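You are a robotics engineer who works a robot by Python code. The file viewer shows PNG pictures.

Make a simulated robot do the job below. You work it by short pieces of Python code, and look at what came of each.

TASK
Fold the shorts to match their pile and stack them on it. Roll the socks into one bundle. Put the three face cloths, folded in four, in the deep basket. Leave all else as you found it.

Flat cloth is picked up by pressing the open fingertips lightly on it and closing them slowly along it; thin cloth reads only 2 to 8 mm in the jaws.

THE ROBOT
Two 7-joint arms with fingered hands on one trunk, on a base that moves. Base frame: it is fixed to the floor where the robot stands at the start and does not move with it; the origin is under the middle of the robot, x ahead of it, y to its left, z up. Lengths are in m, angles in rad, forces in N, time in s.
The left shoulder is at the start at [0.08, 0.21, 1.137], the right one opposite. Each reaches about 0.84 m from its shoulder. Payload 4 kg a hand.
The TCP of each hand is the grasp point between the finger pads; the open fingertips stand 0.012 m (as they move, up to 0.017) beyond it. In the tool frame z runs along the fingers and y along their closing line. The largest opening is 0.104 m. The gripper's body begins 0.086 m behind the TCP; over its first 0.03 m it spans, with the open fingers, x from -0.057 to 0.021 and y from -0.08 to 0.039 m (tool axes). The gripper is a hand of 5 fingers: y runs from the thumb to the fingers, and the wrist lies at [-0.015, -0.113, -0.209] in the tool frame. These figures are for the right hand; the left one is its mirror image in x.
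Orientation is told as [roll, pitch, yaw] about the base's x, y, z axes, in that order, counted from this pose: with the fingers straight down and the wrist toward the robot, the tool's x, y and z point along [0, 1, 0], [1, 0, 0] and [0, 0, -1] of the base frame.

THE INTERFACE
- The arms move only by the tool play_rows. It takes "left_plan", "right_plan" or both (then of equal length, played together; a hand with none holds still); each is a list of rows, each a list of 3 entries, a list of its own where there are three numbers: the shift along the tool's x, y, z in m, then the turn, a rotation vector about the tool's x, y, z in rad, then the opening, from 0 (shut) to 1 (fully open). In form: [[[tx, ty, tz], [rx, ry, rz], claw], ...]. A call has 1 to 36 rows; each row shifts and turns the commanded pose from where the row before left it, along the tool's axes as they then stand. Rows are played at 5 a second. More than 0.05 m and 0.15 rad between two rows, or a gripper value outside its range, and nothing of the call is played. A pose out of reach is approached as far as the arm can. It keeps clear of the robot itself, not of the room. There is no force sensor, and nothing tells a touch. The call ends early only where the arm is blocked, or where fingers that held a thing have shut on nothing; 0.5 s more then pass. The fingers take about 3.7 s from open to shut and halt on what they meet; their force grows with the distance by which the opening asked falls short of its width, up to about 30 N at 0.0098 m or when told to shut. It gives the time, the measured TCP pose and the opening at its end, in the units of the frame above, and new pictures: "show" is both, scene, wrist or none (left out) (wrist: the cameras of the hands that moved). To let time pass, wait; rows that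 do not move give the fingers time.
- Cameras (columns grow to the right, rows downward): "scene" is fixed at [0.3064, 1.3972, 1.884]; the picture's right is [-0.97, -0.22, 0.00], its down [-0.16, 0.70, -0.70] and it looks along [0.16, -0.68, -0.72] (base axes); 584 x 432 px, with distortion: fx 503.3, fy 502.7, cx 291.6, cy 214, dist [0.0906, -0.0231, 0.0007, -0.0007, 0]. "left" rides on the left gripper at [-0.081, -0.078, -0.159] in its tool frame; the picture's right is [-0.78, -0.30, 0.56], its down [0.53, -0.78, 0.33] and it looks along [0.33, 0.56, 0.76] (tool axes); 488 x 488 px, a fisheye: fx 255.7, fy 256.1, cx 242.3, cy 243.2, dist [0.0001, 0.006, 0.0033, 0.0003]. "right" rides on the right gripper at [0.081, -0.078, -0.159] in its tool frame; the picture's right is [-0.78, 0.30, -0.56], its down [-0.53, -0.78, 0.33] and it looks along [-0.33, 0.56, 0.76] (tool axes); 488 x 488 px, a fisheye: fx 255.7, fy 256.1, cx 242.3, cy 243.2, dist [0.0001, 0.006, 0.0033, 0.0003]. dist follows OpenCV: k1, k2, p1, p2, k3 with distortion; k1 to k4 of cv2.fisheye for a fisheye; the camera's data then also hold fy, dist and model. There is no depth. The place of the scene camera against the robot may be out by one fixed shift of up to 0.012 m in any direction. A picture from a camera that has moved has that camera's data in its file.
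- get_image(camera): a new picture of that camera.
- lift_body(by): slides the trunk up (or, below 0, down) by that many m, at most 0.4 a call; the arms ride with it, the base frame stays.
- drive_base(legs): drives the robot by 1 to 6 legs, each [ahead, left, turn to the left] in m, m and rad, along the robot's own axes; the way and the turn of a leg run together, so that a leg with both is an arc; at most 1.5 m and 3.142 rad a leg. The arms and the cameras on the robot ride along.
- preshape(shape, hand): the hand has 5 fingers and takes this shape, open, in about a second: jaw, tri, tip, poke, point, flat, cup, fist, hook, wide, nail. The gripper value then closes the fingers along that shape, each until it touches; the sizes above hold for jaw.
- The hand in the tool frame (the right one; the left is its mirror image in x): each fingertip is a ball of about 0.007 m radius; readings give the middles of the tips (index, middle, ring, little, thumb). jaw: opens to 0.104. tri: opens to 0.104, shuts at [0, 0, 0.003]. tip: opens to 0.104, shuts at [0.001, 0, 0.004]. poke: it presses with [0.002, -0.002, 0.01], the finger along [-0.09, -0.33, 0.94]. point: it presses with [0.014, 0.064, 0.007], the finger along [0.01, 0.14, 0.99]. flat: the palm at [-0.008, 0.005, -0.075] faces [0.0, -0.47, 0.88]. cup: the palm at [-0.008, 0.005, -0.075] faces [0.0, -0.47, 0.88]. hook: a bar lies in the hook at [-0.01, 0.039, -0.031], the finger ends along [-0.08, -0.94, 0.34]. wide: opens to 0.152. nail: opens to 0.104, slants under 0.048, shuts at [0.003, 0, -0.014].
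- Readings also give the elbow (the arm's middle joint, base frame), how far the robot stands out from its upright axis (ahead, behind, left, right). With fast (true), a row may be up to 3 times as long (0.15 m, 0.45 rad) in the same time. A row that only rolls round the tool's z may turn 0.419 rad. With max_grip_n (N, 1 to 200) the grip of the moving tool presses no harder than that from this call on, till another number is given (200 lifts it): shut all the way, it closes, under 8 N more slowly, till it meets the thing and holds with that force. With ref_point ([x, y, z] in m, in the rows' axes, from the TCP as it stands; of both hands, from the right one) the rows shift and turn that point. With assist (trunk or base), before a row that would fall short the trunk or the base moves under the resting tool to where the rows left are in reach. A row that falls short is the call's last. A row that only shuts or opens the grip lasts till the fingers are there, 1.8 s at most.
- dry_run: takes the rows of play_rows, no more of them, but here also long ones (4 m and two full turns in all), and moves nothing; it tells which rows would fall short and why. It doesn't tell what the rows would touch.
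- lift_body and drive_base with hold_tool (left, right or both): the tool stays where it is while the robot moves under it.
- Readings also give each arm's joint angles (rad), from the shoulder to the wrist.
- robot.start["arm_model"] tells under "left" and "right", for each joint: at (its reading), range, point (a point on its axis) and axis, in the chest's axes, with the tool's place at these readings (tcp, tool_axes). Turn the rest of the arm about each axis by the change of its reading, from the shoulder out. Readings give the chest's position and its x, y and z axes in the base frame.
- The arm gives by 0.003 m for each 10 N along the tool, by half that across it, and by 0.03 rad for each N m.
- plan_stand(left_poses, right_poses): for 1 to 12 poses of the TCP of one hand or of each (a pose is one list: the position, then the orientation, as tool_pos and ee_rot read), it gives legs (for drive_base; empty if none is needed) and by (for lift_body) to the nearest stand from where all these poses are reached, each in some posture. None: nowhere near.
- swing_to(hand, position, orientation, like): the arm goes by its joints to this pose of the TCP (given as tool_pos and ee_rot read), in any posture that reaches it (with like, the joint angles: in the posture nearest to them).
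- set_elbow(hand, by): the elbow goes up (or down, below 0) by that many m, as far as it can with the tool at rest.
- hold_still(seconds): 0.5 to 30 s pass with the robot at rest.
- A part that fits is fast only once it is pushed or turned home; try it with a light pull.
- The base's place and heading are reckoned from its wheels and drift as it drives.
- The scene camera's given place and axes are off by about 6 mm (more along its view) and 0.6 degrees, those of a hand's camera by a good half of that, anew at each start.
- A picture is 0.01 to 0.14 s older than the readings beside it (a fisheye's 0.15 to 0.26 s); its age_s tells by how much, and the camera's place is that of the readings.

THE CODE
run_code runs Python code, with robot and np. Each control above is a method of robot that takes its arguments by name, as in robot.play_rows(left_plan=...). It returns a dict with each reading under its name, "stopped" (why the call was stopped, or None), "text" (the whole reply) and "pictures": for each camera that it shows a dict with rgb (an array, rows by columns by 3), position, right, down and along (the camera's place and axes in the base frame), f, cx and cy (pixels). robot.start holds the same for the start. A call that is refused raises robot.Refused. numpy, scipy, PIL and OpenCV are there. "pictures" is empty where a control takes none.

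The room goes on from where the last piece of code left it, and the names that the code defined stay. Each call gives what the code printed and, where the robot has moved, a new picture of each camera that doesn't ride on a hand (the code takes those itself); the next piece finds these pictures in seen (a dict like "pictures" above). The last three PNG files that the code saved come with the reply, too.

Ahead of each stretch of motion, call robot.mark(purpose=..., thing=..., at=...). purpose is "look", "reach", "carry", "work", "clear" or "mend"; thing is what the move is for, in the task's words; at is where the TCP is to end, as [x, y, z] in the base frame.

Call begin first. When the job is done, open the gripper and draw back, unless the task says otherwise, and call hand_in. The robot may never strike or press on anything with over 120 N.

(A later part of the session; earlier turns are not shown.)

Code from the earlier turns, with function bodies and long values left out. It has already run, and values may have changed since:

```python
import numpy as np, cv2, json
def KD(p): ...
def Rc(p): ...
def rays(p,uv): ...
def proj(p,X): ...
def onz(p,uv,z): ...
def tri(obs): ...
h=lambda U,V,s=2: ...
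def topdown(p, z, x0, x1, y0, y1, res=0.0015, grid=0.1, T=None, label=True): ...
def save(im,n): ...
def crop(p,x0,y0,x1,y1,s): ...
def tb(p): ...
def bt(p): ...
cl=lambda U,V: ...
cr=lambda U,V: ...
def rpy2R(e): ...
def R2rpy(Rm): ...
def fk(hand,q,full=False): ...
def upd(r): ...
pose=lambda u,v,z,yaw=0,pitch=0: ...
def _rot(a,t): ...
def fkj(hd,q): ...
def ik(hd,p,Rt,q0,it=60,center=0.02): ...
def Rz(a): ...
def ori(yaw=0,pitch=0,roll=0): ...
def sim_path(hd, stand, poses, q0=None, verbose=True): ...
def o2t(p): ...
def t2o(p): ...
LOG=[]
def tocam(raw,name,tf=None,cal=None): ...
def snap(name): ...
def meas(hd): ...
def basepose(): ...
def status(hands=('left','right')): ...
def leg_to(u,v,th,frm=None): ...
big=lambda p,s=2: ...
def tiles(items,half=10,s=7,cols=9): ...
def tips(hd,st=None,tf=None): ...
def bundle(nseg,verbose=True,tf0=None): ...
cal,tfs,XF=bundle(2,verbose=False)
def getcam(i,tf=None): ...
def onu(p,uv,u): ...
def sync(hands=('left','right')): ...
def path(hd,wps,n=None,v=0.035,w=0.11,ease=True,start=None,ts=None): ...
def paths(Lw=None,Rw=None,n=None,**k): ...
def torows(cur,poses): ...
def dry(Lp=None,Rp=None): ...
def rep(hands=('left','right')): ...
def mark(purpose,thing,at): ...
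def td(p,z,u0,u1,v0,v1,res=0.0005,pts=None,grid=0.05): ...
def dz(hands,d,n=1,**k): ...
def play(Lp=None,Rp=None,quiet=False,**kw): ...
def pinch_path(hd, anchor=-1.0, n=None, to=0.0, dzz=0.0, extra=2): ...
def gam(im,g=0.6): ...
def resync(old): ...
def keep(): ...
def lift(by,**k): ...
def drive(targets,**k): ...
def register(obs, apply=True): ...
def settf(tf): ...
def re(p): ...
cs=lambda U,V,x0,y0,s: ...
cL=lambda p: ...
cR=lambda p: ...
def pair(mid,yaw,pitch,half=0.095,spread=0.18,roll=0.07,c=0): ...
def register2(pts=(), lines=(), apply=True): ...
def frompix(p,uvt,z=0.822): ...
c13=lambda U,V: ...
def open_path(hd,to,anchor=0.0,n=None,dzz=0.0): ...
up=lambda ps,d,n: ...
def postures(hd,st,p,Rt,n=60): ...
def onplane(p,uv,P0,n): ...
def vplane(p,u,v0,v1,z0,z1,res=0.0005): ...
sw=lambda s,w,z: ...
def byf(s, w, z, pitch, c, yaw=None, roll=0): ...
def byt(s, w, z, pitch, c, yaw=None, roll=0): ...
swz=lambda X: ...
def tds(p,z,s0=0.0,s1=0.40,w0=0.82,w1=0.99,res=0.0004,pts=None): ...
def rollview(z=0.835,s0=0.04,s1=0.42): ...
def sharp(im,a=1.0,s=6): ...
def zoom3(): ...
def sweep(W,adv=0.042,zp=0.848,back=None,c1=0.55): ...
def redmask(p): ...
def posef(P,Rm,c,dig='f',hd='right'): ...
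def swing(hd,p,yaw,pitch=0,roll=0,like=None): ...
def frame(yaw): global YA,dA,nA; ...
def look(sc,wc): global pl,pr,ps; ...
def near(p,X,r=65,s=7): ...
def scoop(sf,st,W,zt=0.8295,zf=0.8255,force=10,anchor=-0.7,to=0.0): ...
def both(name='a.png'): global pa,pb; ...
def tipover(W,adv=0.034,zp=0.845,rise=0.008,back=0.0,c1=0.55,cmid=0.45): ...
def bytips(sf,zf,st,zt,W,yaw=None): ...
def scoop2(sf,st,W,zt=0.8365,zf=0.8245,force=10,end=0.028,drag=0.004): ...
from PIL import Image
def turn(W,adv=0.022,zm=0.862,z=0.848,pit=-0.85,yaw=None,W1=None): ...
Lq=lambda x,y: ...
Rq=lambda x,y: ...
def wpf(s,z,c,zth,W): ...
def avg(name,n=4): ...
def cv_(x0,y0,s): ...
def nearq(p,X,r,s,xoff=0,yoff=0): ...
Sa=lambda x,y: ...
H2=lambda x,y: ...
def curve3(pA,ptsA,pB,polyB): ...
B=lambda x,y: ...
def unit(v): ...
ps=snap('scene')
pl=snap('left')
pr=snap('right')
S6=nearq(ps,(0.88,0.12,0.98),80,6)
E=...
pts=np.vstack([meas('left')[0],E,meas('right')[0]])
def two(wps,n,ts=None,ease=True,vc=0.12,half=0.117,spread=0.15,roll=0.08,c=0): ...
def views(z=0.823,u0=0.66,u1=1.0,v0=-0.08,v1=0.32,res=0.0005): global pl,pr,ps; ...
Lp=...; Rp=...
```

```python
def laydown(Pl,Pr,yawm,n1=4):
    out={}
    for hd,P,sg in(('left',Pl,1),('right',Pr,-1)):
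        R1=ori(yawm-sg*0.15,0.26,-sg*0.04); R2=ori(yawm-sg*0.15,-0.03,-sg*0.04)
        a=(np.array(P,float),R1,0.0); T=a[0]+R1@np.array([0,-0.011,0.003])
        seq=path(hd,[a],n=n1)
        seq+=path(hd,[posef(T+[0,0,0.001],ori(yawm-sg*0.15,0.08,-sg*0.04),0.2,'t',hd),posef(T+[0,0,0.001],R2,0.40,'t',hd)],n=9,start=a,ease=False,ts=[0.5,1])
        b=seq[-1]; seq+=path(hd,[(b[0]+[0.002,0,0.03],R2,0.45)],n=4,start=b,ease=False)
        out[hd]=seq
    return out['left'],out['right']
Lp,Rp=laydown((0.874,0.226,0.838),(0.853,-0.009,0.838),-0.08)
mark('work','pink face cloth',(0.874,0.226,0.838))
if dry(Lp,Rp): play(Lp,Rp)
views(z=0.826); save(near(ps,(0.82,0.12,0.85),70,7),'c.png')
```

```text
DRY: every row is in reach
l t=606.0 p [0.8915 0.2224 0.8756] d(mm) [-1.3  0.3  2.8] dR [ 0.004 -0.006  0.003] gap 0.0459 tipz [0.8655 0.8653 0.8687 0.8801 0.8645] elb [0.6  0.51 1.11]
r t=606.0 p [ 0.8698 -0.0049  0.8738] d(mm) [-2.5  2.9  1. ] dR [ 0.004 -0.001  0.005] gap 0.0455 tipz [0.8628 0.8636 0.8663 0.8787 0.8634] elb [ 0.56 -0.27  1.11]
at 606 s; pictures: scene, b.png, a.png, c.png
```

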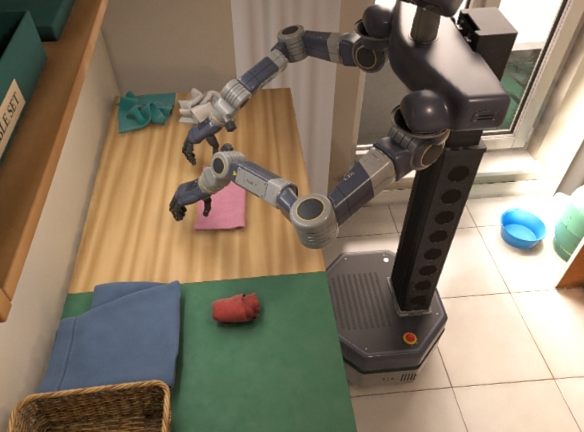

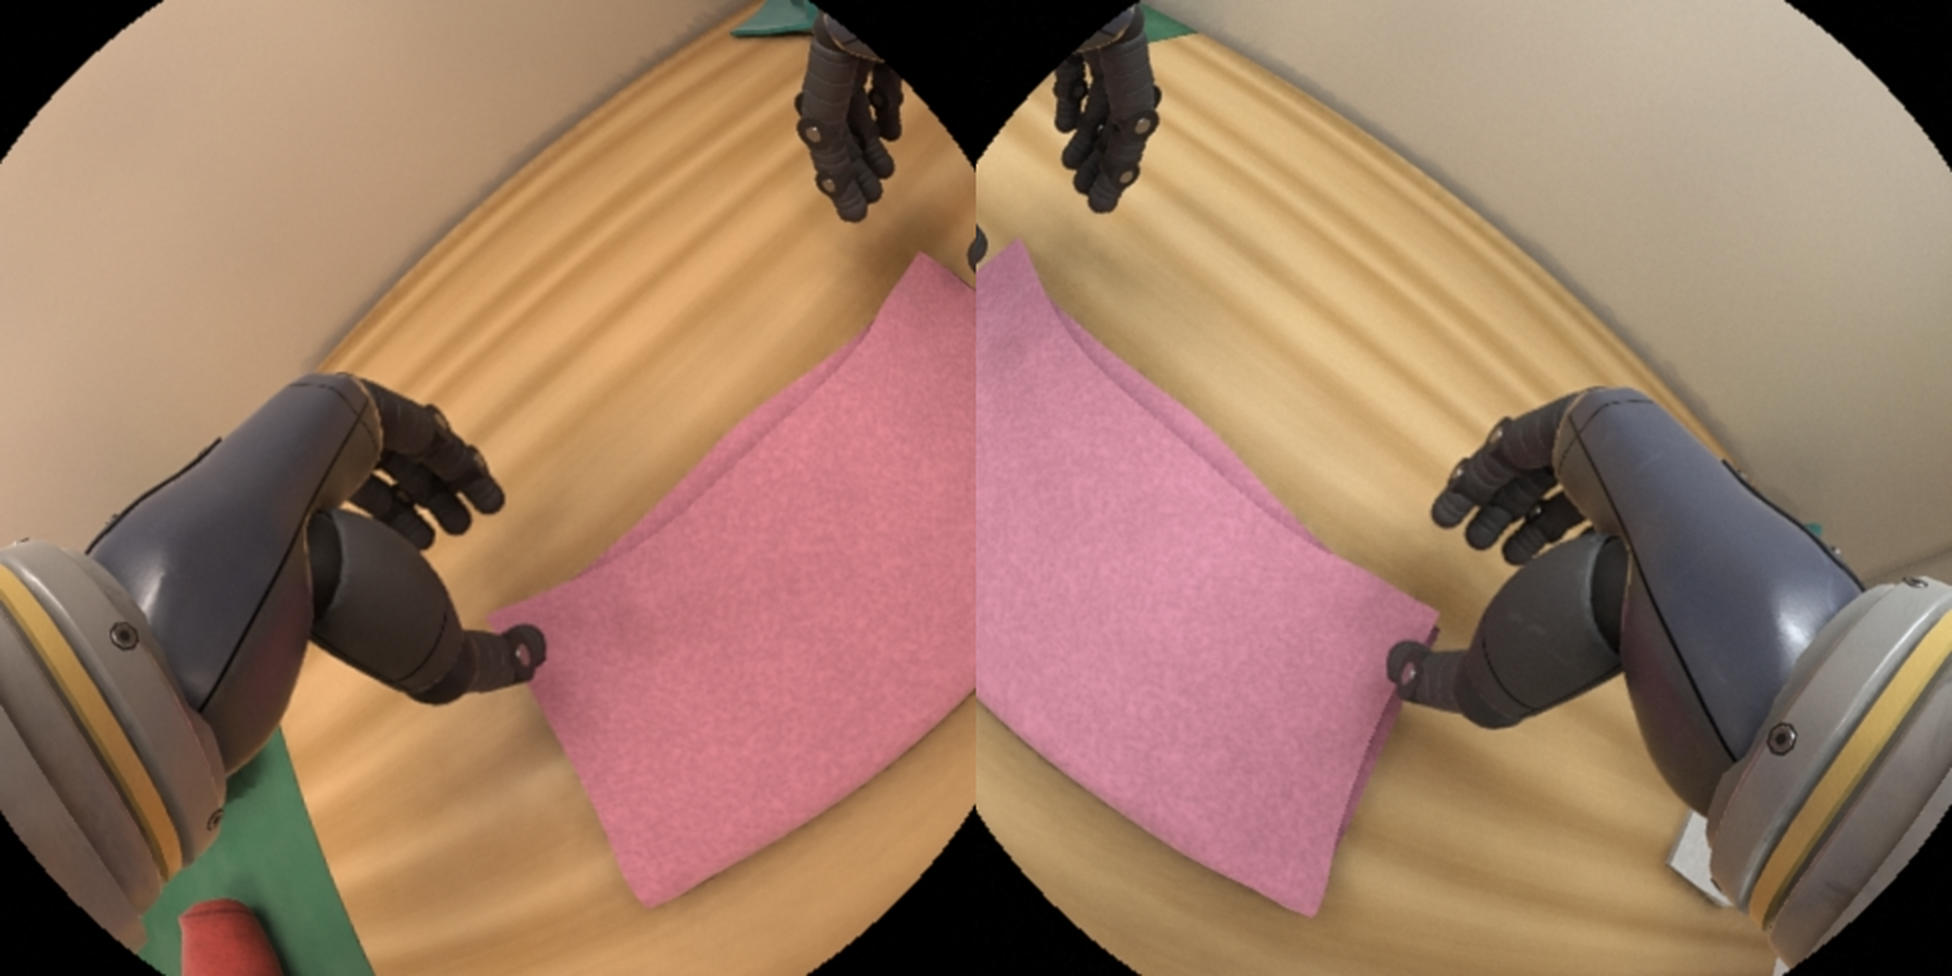

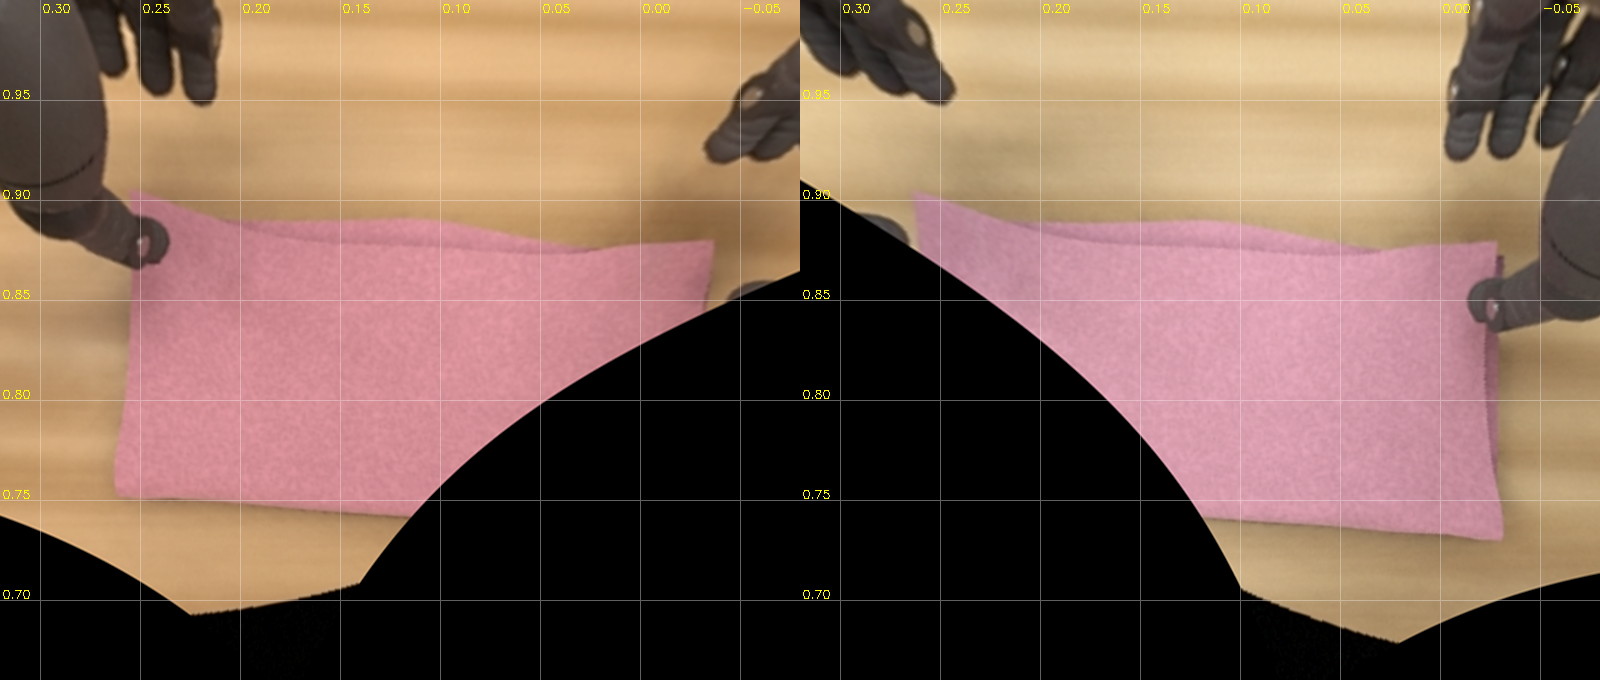

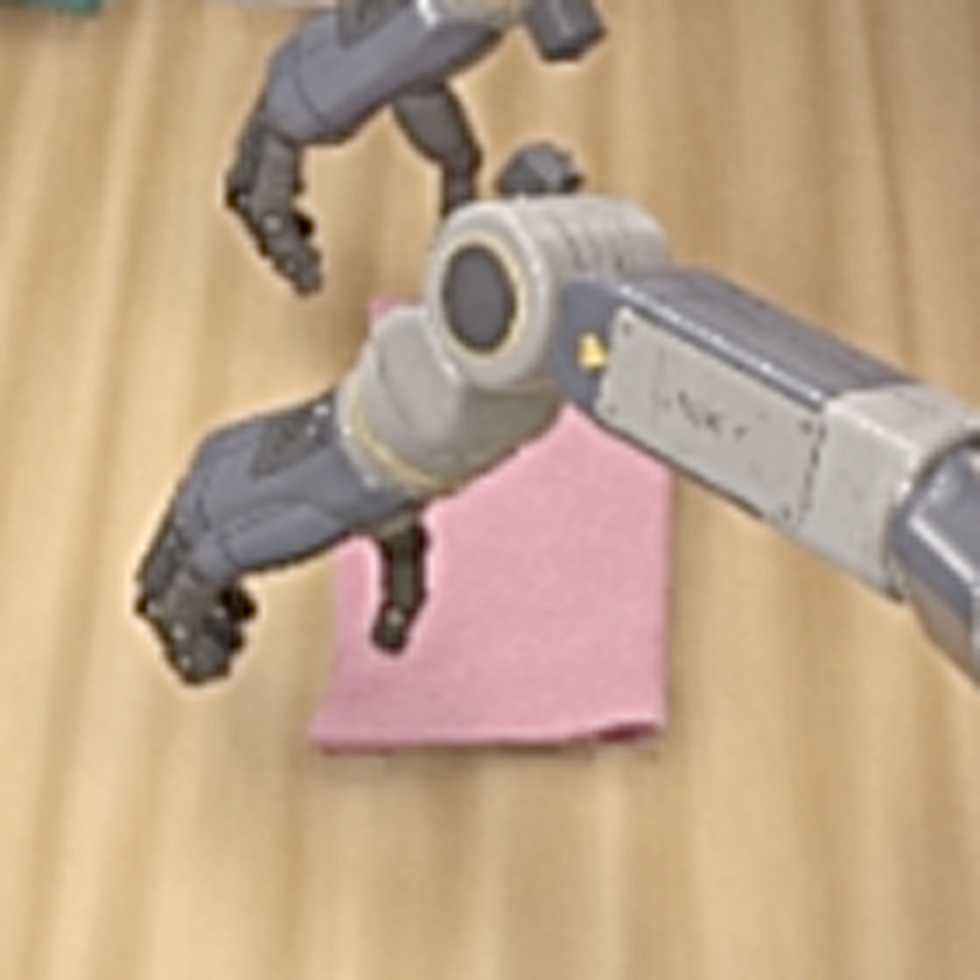

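```python
RmL=ori(-1.645,-0.02); G=np.array([0.812,0.113,0.8315])
mark('reach','pink face cloth',G)
Lw=[((0.85,0.17,0.90),ori(-0.95,-0.03),0.5),(G+[0,0,0.04],RmL,0.53),(G,RmL,0.53)]
Rw=[((0.855,-0.07,0.93),ori(0.35,-0.1),0.45),((0.84,-0.10,0.98),ori(0.6,-0.2),0.45),((0.84,-0.10,0.985),ori(0.62,-0.2),0.45)]
Lp,Rp=paths(Lw,Rw,n=18,ts=[0.38,0.78,1])
if dry(Lp,Rp):
    play(Lp,Rp); print(tips('left'))
    play(pinch_path('left',anchor=0,extra=3),None,max_grip_n=12)
    pl=snap('left'); pr=snap('right'); save(np.hstack([near(pl,G,160,3),near(pr,G,96,5)]),'a.png')
```

```text
DRY: every row is in reach
l t=610.1 p [0.8118 0.1124 0.8364] d(mm) [-0.2 -0.6  4.9] dR [-0.003 -0.004  0.004] gap 0.0545 tipz [0.8255 0.8259 0.8297 0.842  0.8257] elb [0.62 0.44 1.07]
r t=610.1 p [ 0.8382 -0.098   0.9858] d(mm) [-1.8  2.   0.8] dR [ 0.006 -0.005 -0.002] gap 0.0455 tipz [0.98   0.9813 0.9849 0.9981 0.97  ] elb [ 0.45 -0.34  1.14]
[[0.8042 0.0789 0.8325]
 [0.8199 0.0778 0.8329]
 [0.8373 0.0756 0.8367]
 [0.8505 0.0731 0.849 ]
 [0.8144 0.1485 0.8327]]
l t=613.6 p [0.8119 0.1112 0.8358] d(mm) [-0.1 -1.8  4.3] dR [-0.004 -0.004  0.004] gap 0.0165 tipz [0.8271 0.8266 0.829  0.841  0.828 ] elb [0.62 0.44 1.07]
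at 614 s; pictures: scene, a.png
```

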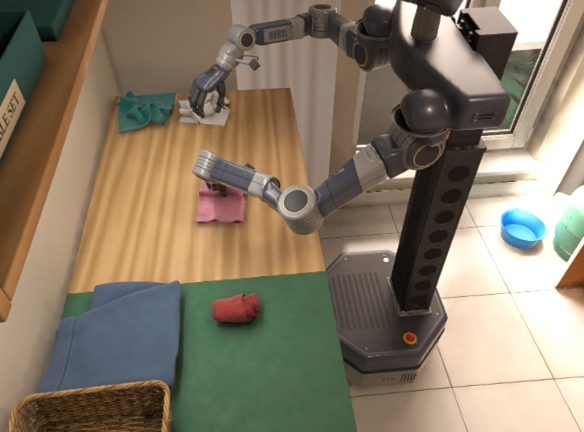

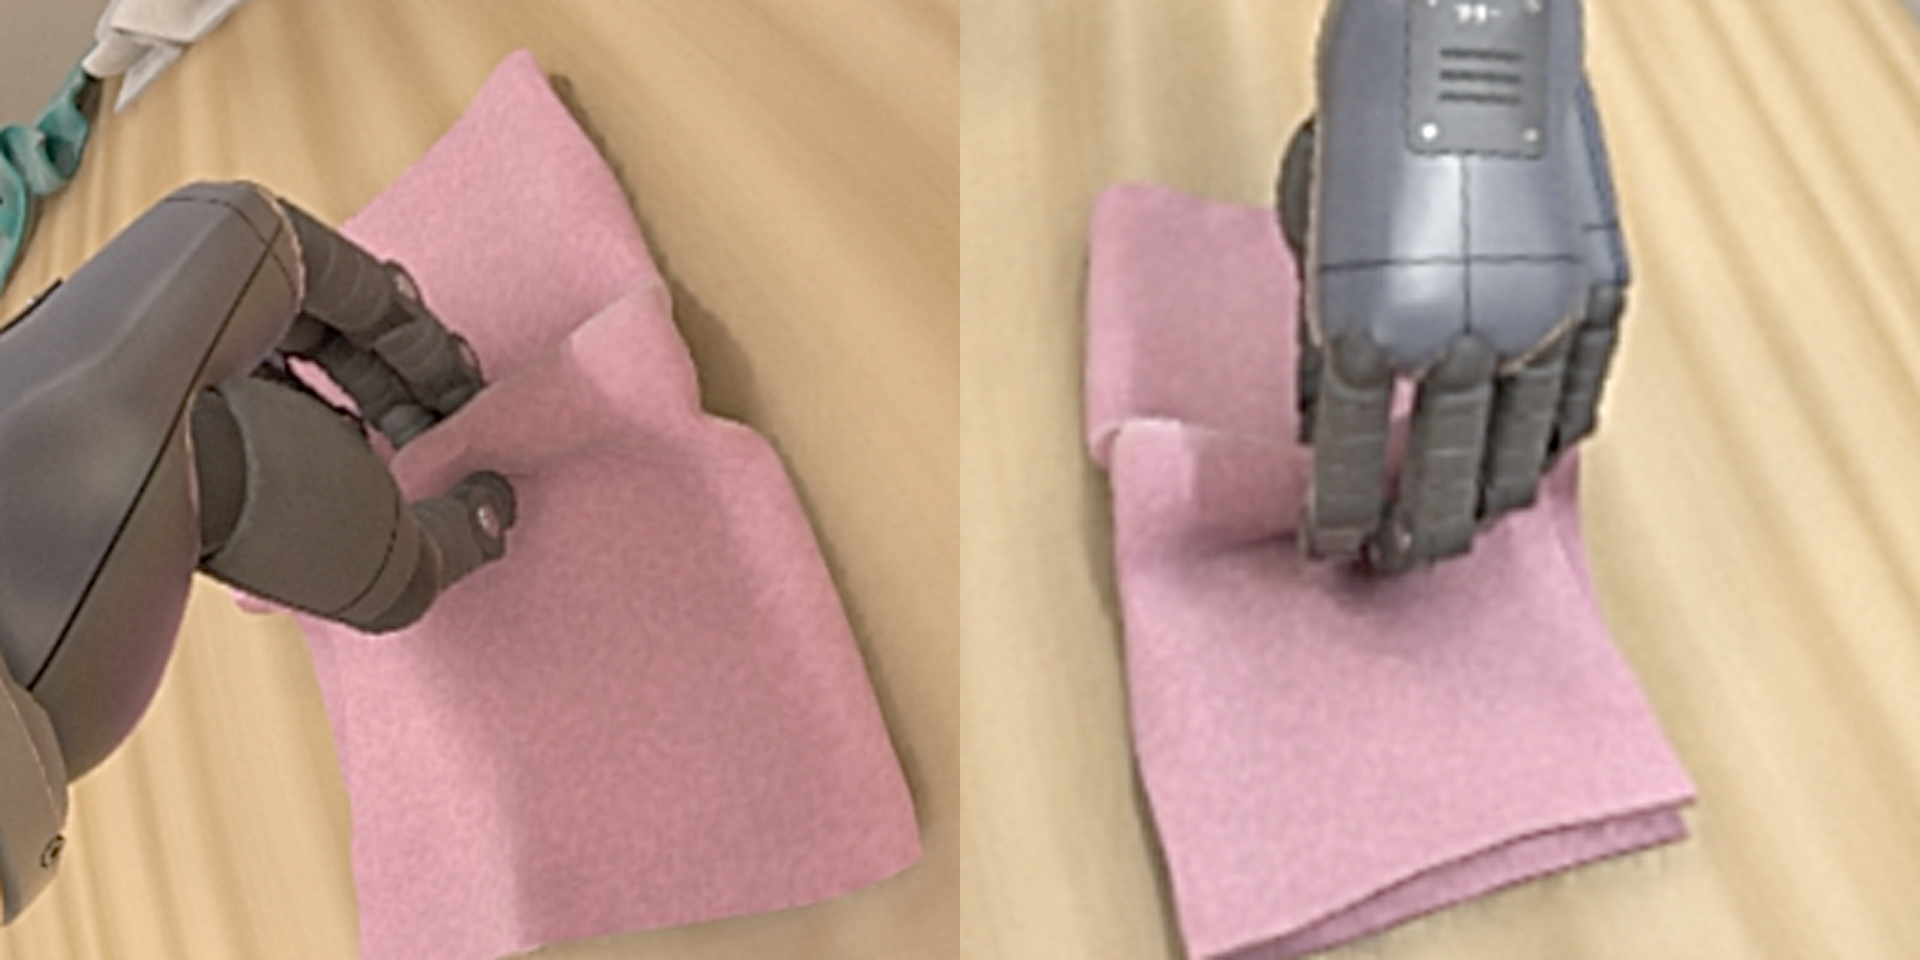

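```python
mark('work','pink face cloth',(0.812,0.115,0.99))
Lp=path('left',[((0.812,0.113,0.91),RmL,0),((0.812,0.115,0.99),ori(-1.55,-0.02),0)],n=10)
play(Lp,None)
pl=snap('left'); pr=snap('right'); ps=snap('scene'); X=np.array([0.812,0.113,0.92]); save(np.hstack([near(pl,X,160,3),near(pr,X,120,4)]),'a.png'); save(near(ps,X,50,9),'b.png')
```

```text
l t=616.3 p [0.8112 0.1145 0.9917] d(mm) [-0.8 -0.5  1.7] dR [ 0.002 -0.002 -0.002] gap 0.0125 tipz [0.9808 0.981  0.9847 0.9969 0.9838] elb [0.63 0.46 1.15]
at 617 s; pictures: scene, a.png, b.png
```

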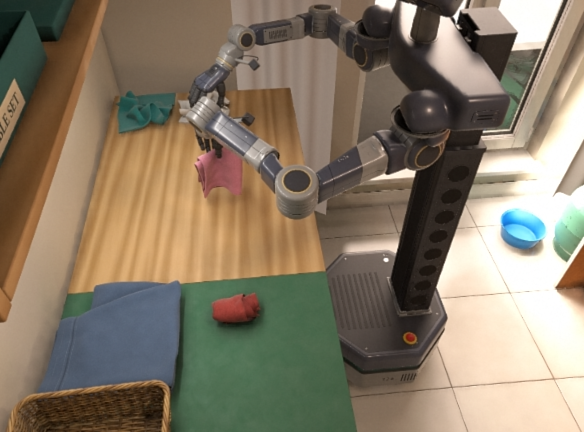

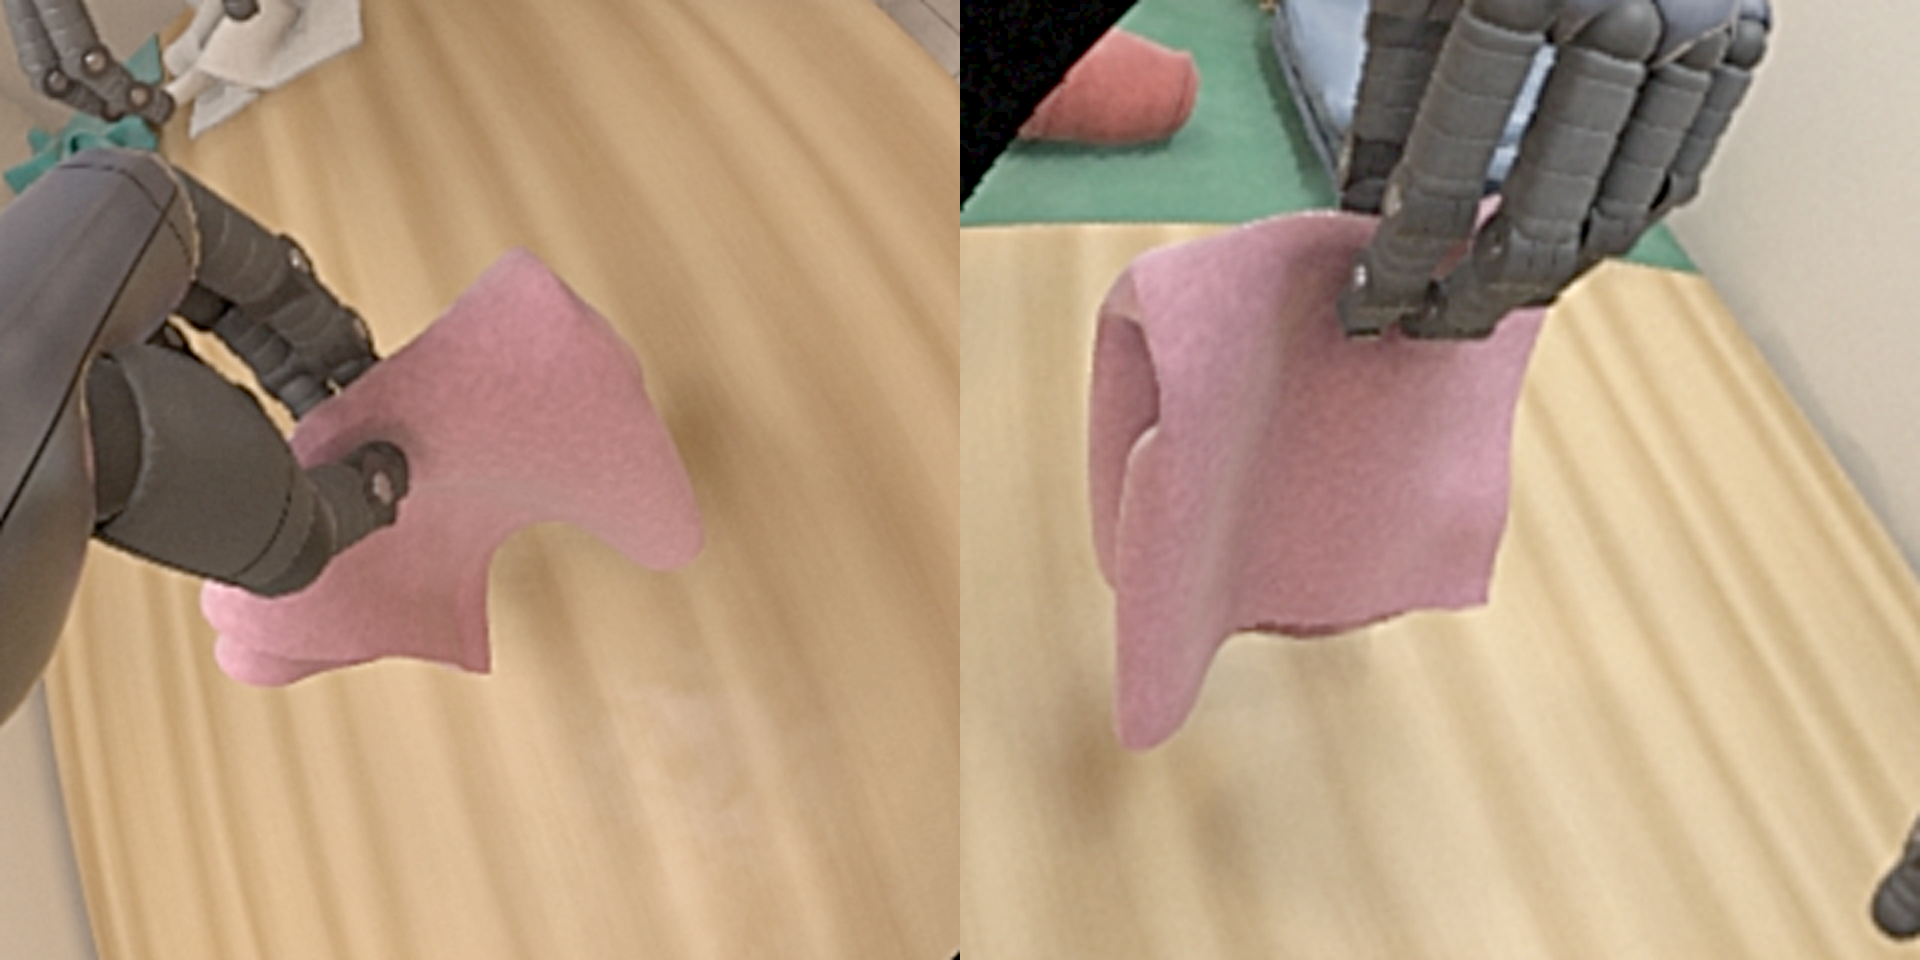

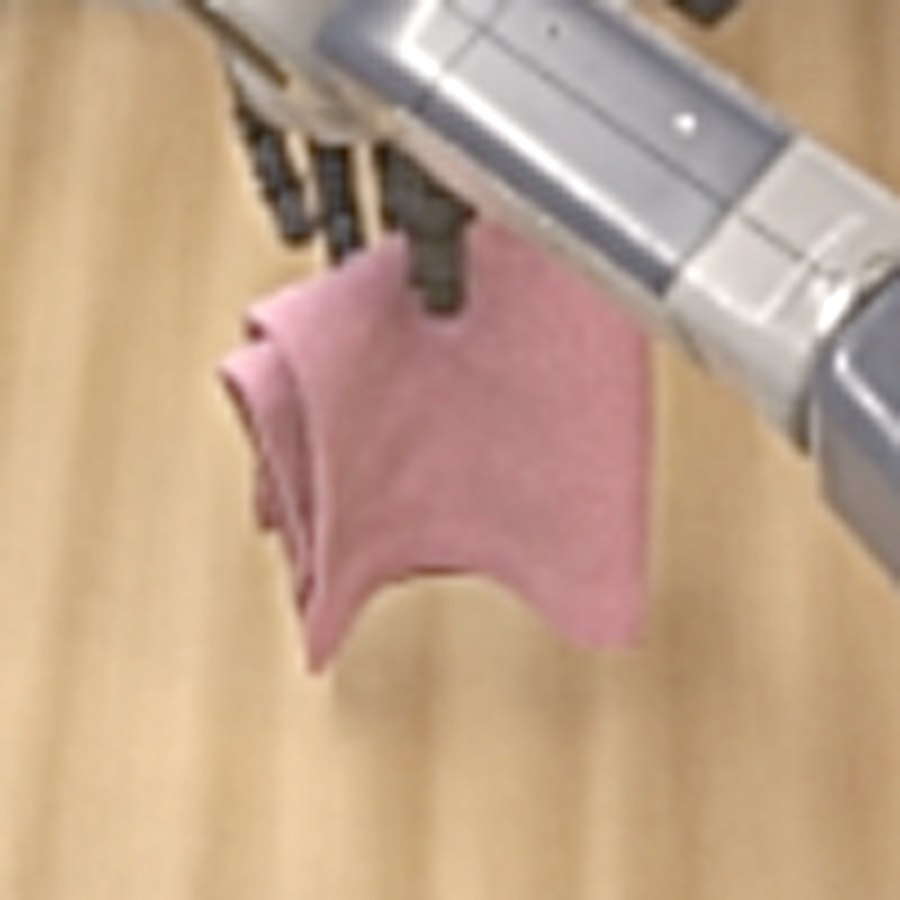

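```python
mark('carry','pink face cloth',(0.80,0.33,1.08))
Lw=[((0.81,0.23,1.04),ori(-0.85,0.25),0),((0.80,0.33,1.08),ori(-0.1,0.55),0)]
Rw=[((0.82,-0.02,1.02),ori(0.7,-0.15),0.45),((0.80,0.07,1.06),ori(0.8,-0.1),0.45)]
Lp,Rp=paths(Lw,Rw,n=17,ts=[0.5,1])
if dry(Lp,Rp):
    play(Lp,Rp); status()
    pl=snap('left'); pr=snap('right'); ps=snap('scene'); X=np.array([0.78,0.33,1.02]); save(np.hstack([near(pl,X,160,3),near(pr,X,120,4)]),'a.png'); save(near(ps,X,60,8),'b.png')
```

```text
DRY: every row is in reach
l t=621.2 p [0.7981 0.3298 1.0821] d(mm) [-1.9 -0.2  2.1] dR [ 0.006 -0.003  0.004] gap 0.0116 tipz [1.0653 1.0656 1.0705 1.0807 1.0782] elb [0.58 0.53 1.26]
r t=621.2 p [0.798  0.072  1.0616] d(mm) [-2.   2.   1.6] dR [ 0.004 -0.001  0.004] gap 0.0455 tipz [1.0526 1.054  1.0575 1.0707 1.0489] elb [ 0.55 -0.28  1.22]
t 621.2 stopped None base [ 0.2719  0.1448 -0.0018  1.1837]
  left [0.7981 0.3298 1.0821] rpy [ 0.007  0.548 -0.093] gap 0.0116 elbow [0.58 0.53 1.26] q [ 0.58  1.85 -1.46  1.17  1.73 -1.7   0.52]
  right [0.798  0.072  1.0616] rpy [ 0.002 -0.103  0.804] gap 0.0455 elbow [ 0.55 -0.28  1.22] q [ 0.77  1.7  -1.42  1.67  1.62 -0.96  0.14]
at 622 s; pictures: scene, a.png, b.png
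```

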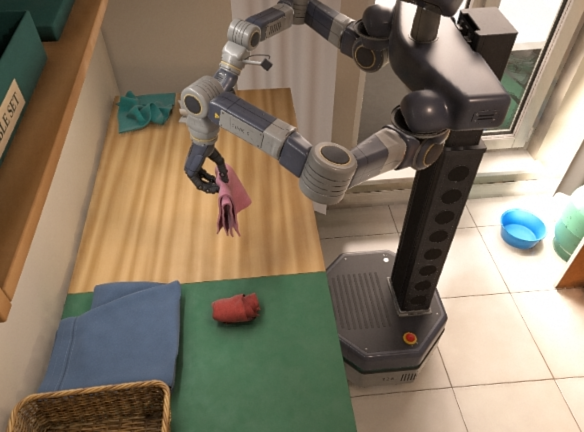

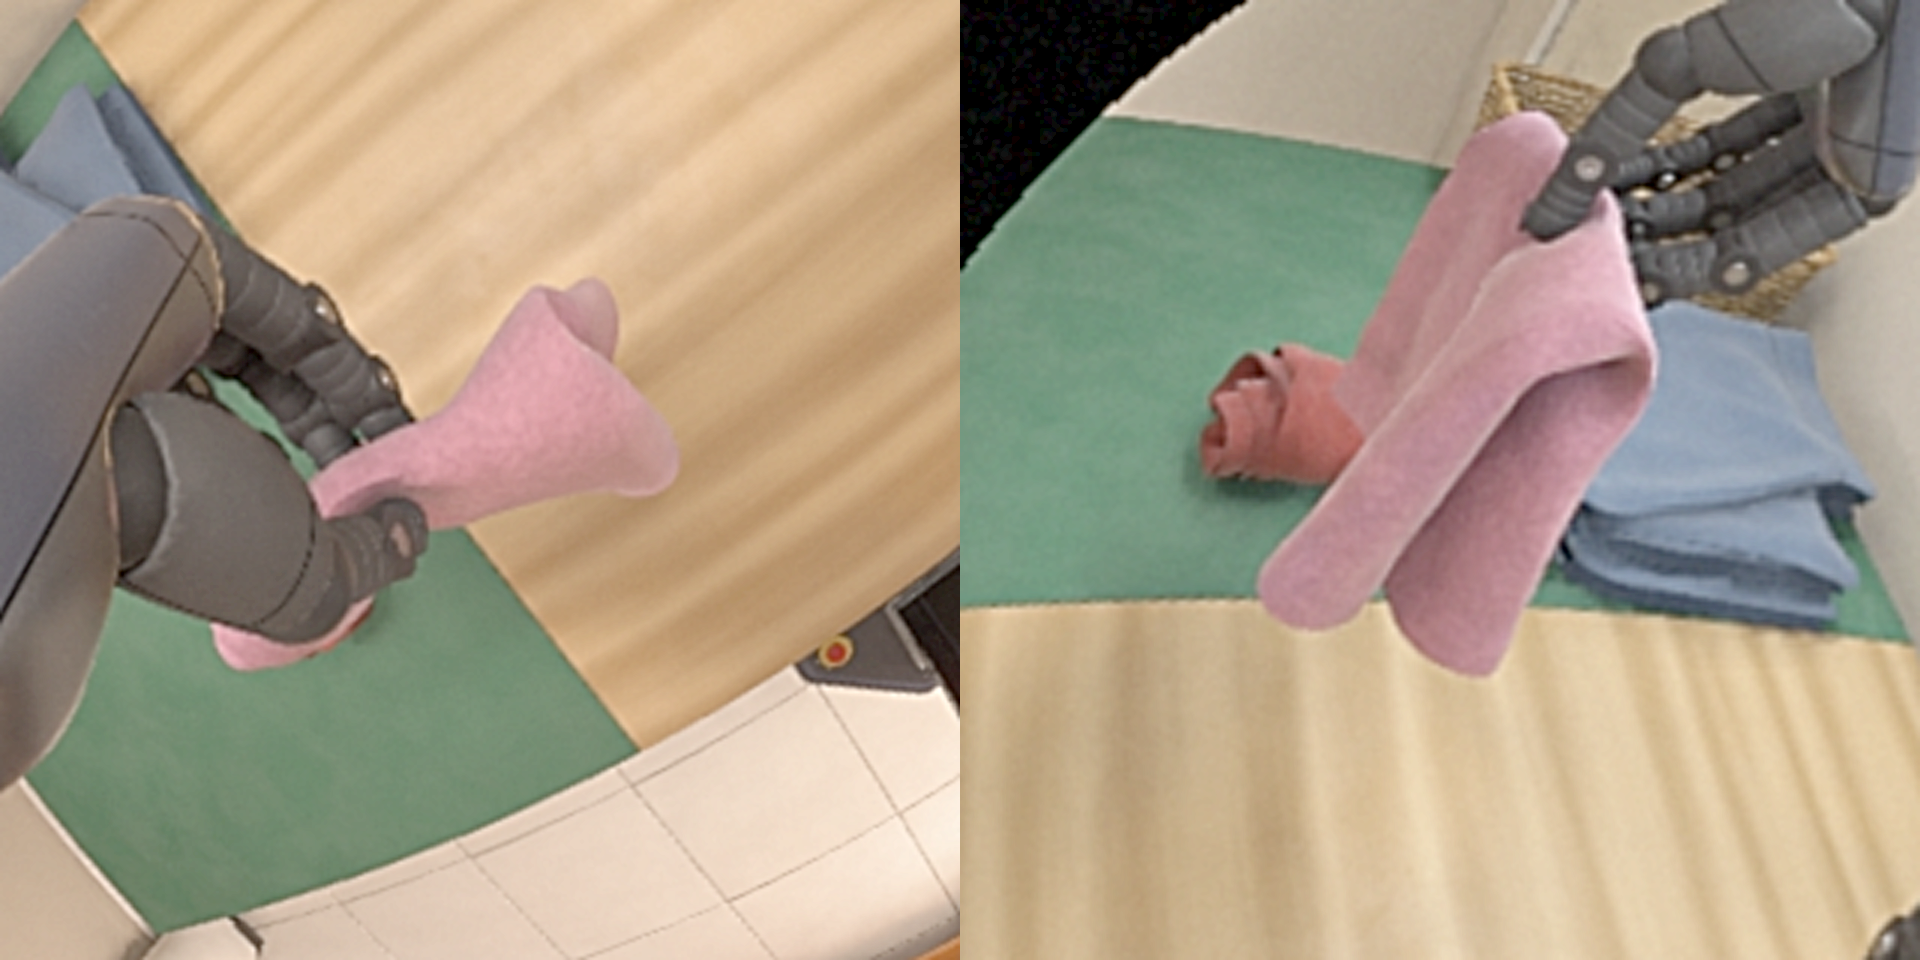

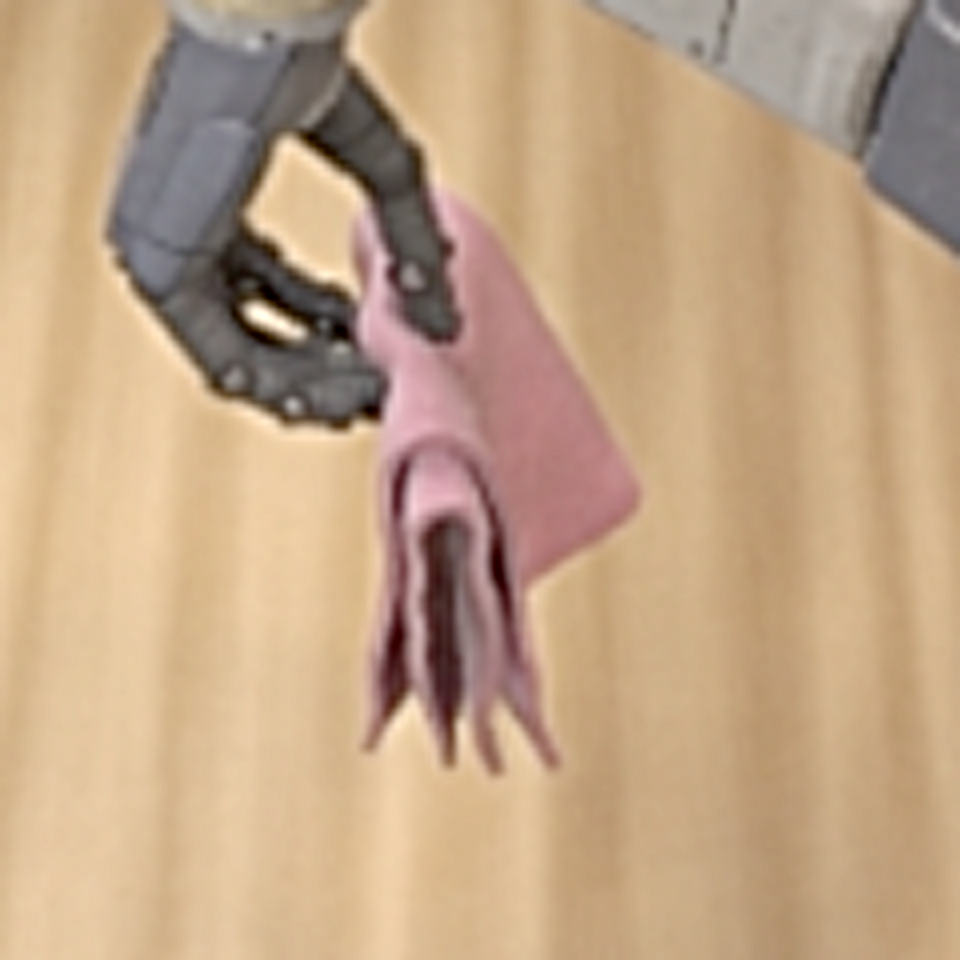

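```python
A=nearq(pl,X,160,3); B=nearq(pr,X,120,4,960); S=nearq(ps,X,60,8); P=meas('left')[0]
for obs in ([(pl,A(675,475)),(pr,B(1275,605)),(ps,S(638,495))],[(pl,A(600,285)),(pr,B(1480,670))],[(pl,A(540,290)),(pr,B(1645,365))]):
    Y,e=tri(obs); print(Y-P,e)
for q in [(368,750),(448,765),(497,772),(555,768)]:
    for dv in (0.04,0.06):
        d=rays(ps,S(*q))[0]; t=(P[1]+dv-ps['position'][1])/d[1]; print(q,dv,ps['position']+t*d-P)
save(sharp(gam(crop(ps,0,370,200,432,8),0.6),0.8,8),'a.png')
# earlier pictures of the basket
for i,l in enumerate(LOG):
    if l['name']!='scene':
        p=tocam(l['raw'],l['name'],tf=l['tf']); o=p['position']; uv=proj(p,np.array([[1.05,0.845,0.83]]))[0]
        if np.hypot(o[0]-1.05,o[1]-0.845)<0.36 and np.hypot(uv[0]-243,uv[1]-243)<235: print(i,l['name'],o.round(2),np.round(uv))
```

```text
[-0.0649 -0.0453 -0.1144] [0.0012, 0.001, 0.0002]
[ 0.0072 -0.0645 -0.1247] [0.002, 0.002]
[ 0.0118 -0.0581 -0.0033] [0.0037, 0.0037]
(368, 750) 0.04 [ 0.0247  0.04   -0.1338]
(368, 750) 0.06 [ 0.0226  0.06   -0.1119]
(448, 765) 0.04 [ 0.0008  0.04   -0.1436]
(448, 765) 0.06 [-0.0007  0.06   -0.1215]
(497, 772) 0.04 [-0.0141  0.04   -0.1487]
(497, 772) 0.06 [-0.0153  0.06   -0.1264]
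(555, 768) 0.04 [-0.0323  0.04   -0.1489]
(555, 768) 0.06 [-0.033   0.06   -0.1267]
83 left [0.8  0.63 0.99] [178. 396.]
100 left [0.71 0.91 1.  ] [106. 356.]
103 left [0.71 0.93 1.03] [124. 344.]
146 left [0.7  0.85 1.03] [213. 372.]
149 left [0.73 0.84 0.95] [186. 408.]
152 left [0.73 0.84 1.01] [206. 402.]
at 622 s; pictures: a.png
```

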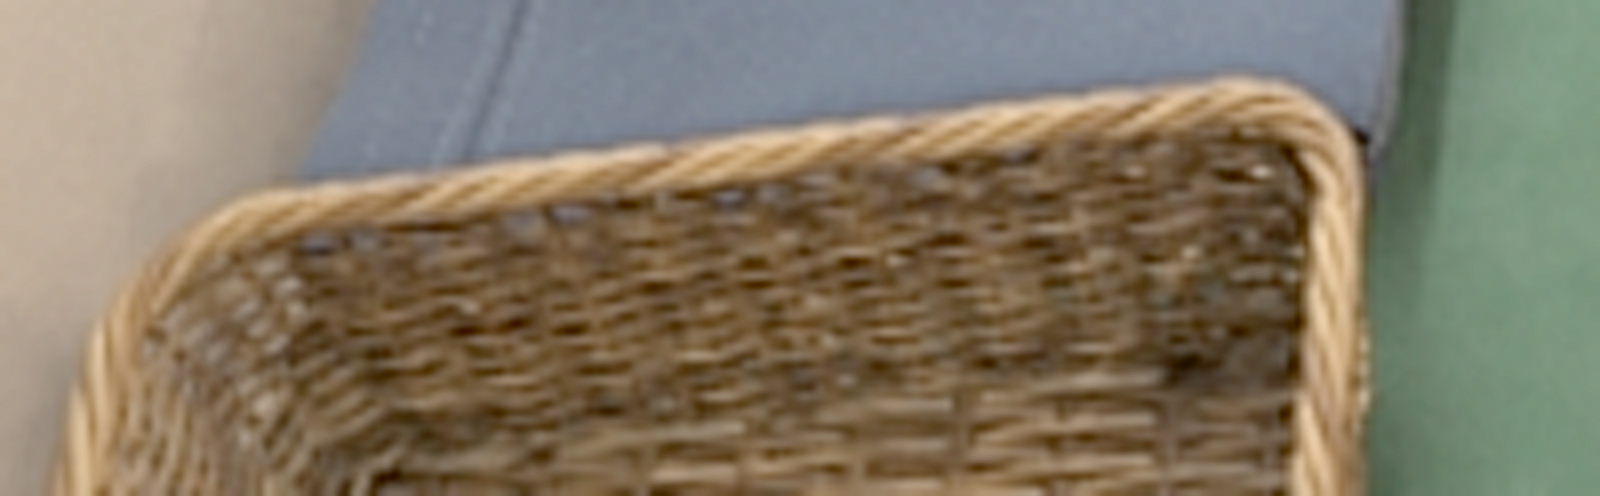

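```python
mark('carry','pink face cloth',(0.907,0.669,1.08))
drive([(0.345,0.675,-0.35)]); status()
ps=snap('scene'); pl=snap('left'); pr=snap('right')
Image.fromarray(np.hstack([pl['rgb'],pr['rgb']])).resize((1952,976),Image.LANCZOS).save('b.png')
for k in ['matn','matf']: print(k,proj(pl,XF[k]),proj(pr,XF[k]))
```

```text
t 625.9 stopped None base [ 0.3427  0.6626 -0.3368  1.1834]
  left [0.9017 0.6572 1.0821] rpy [ 0.007  0.546 -0.431] gap 0.0116 elbow [0.77 0.92 1.23] q [ 0.56  1.74 -1.3   1.17  1.57 -1.8   0.53]
  right [0.8162 0.4143 1.0609] rpy [ 0.003 -0.105  0.467] gap 0.0455 elbow [0.46 0.16 1.22] q [ 0.77  1.7  -1.42  1.68  1.62 -0.96  0.14]
matn [[510.6447 236.5762]] [[  5.5244 437.6198]]
matf [[222.0664  63.6115]] [[269.4615 231.196 ]]
at 626 s; pictures: scene, b.png
```

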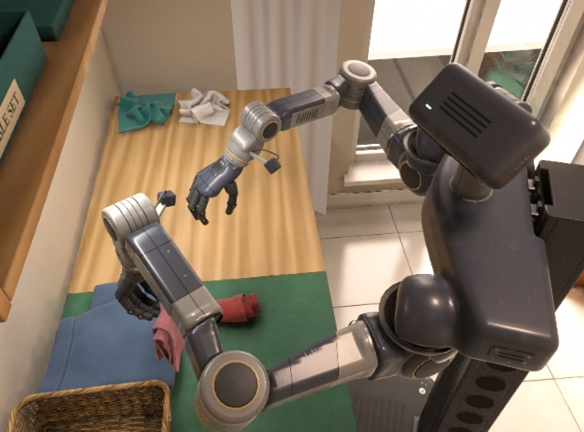

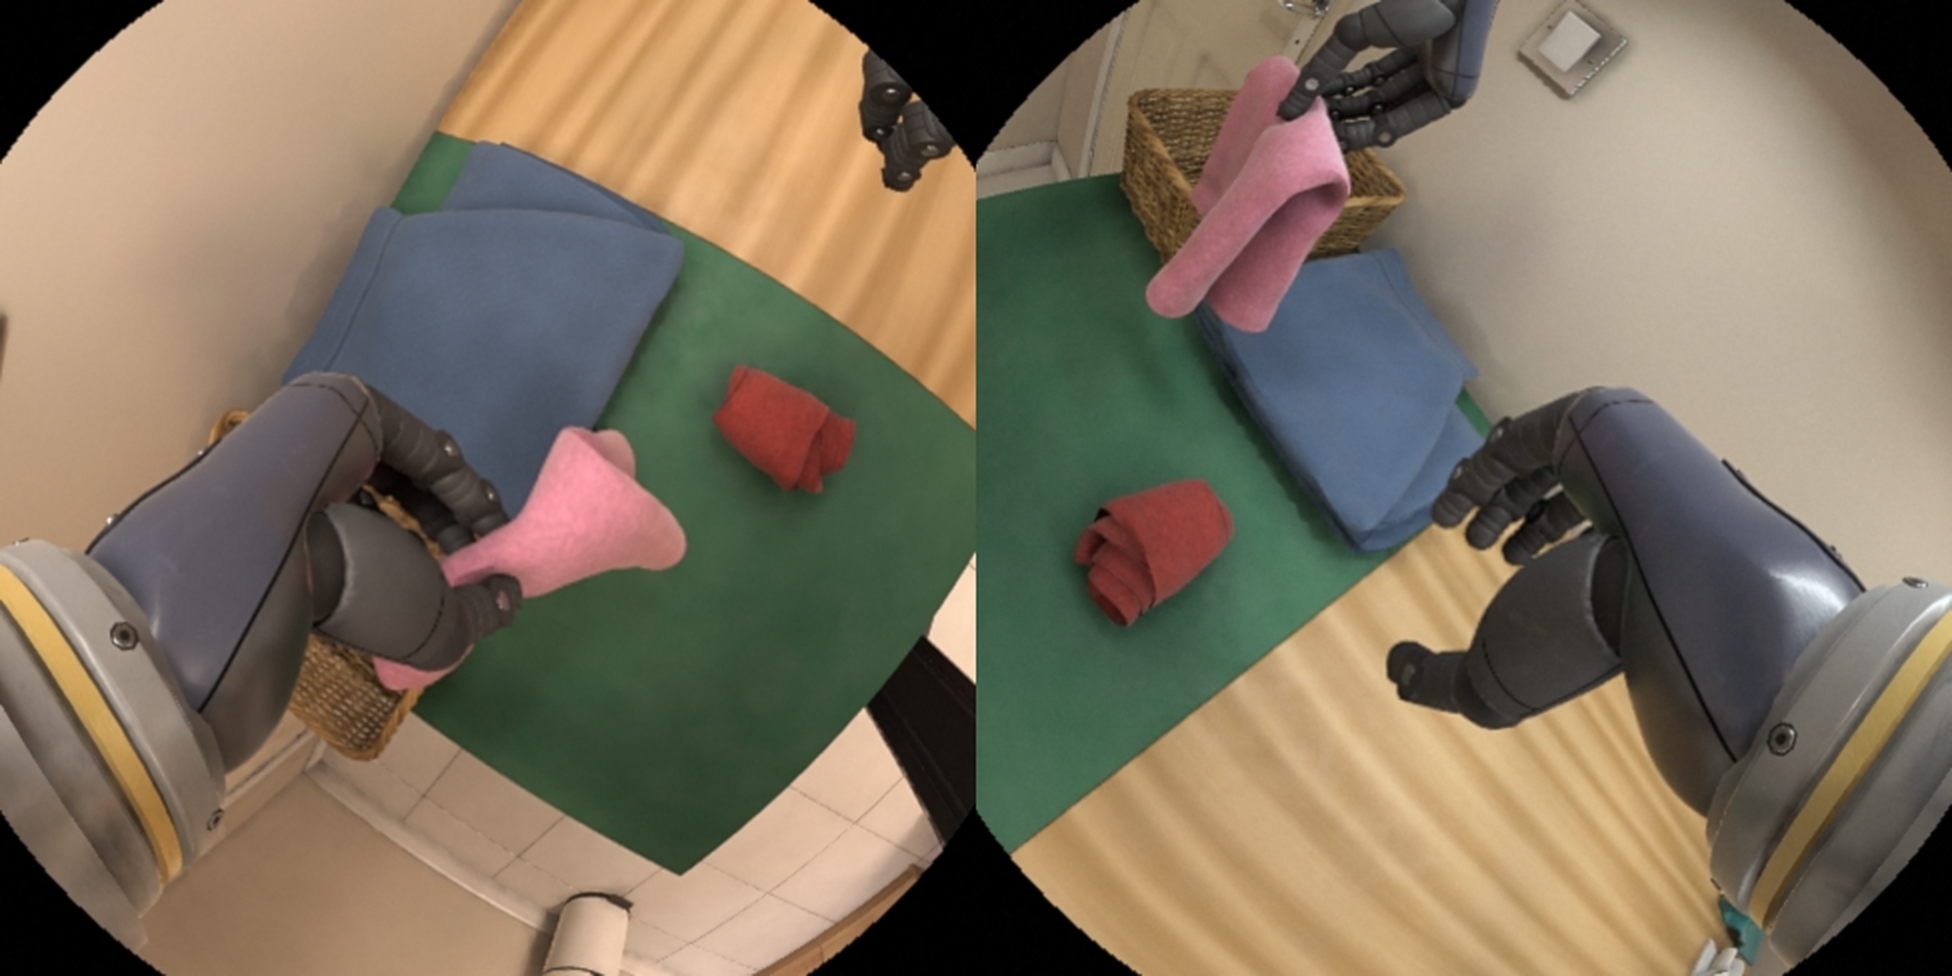

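```python
print(onz(pl,H2(440,132),0.82),onz(pl,H2(682,875),0.82),onz(pr,H2(1011-976,853),0.82), onz(pl,H2(975,430),0.82), onz(pr,H2(1300-976,622),0.82))
register2(pts=[(pl,H2(440,132),XF['matf']),(pr,H2(35,853),XF['matn']),(pl,H2(682,875),np.array([0.548,0.967,0.82]))],lines=[(pl,H2(975,430),1,0.417,0.82),(pr,H2(324,622),1,0.417,0.82)])
pl=re(pl); pr=re(pr); ps=re(ps) if False else ps
status()
save(np.hstack([gam(td(p,0.94,0.86,1.24,0.68,1.0,res=0.0005),0.7) for p in (pl,pr,ps)]),'a.png')
```

```text
[[1.2075 0.4243 0.82  ]] [[0.5491 0.9708 0.82  ]] [[0.5733 0.4195 0.82  ]] [[0.6214 0.4188 0.82  ]] [[0.8603 0.4251 0.82  ]]
reg [ 0.0319 -0.0003  0.0205] res [-9.   1.  -1.1  2.4 -2.  -2.1 -0.1  0.8]
t 625.9 stopped None base [ 0.3262  0.6663 -0.3573  1.1834]
  left [0.885  0.6494 1.0821] rpy [ 0.007  0.546 -0.451] gap 0.0116 elbow [0.76 0.91 1.23] q [ 0.56  1.74 -1.3   1.17  1.57 -1.8   0.53]
  right [0.7945 0.4084 1.0609] rpy [ 0.003 -0.105  0.447] gap 0.0455 elbow [0.44 0.16 1.22] q [ 0.77  1.7  -1.42  1.68  1.62 -0.96  0.14]
at 626 s; pictures: a.png
```

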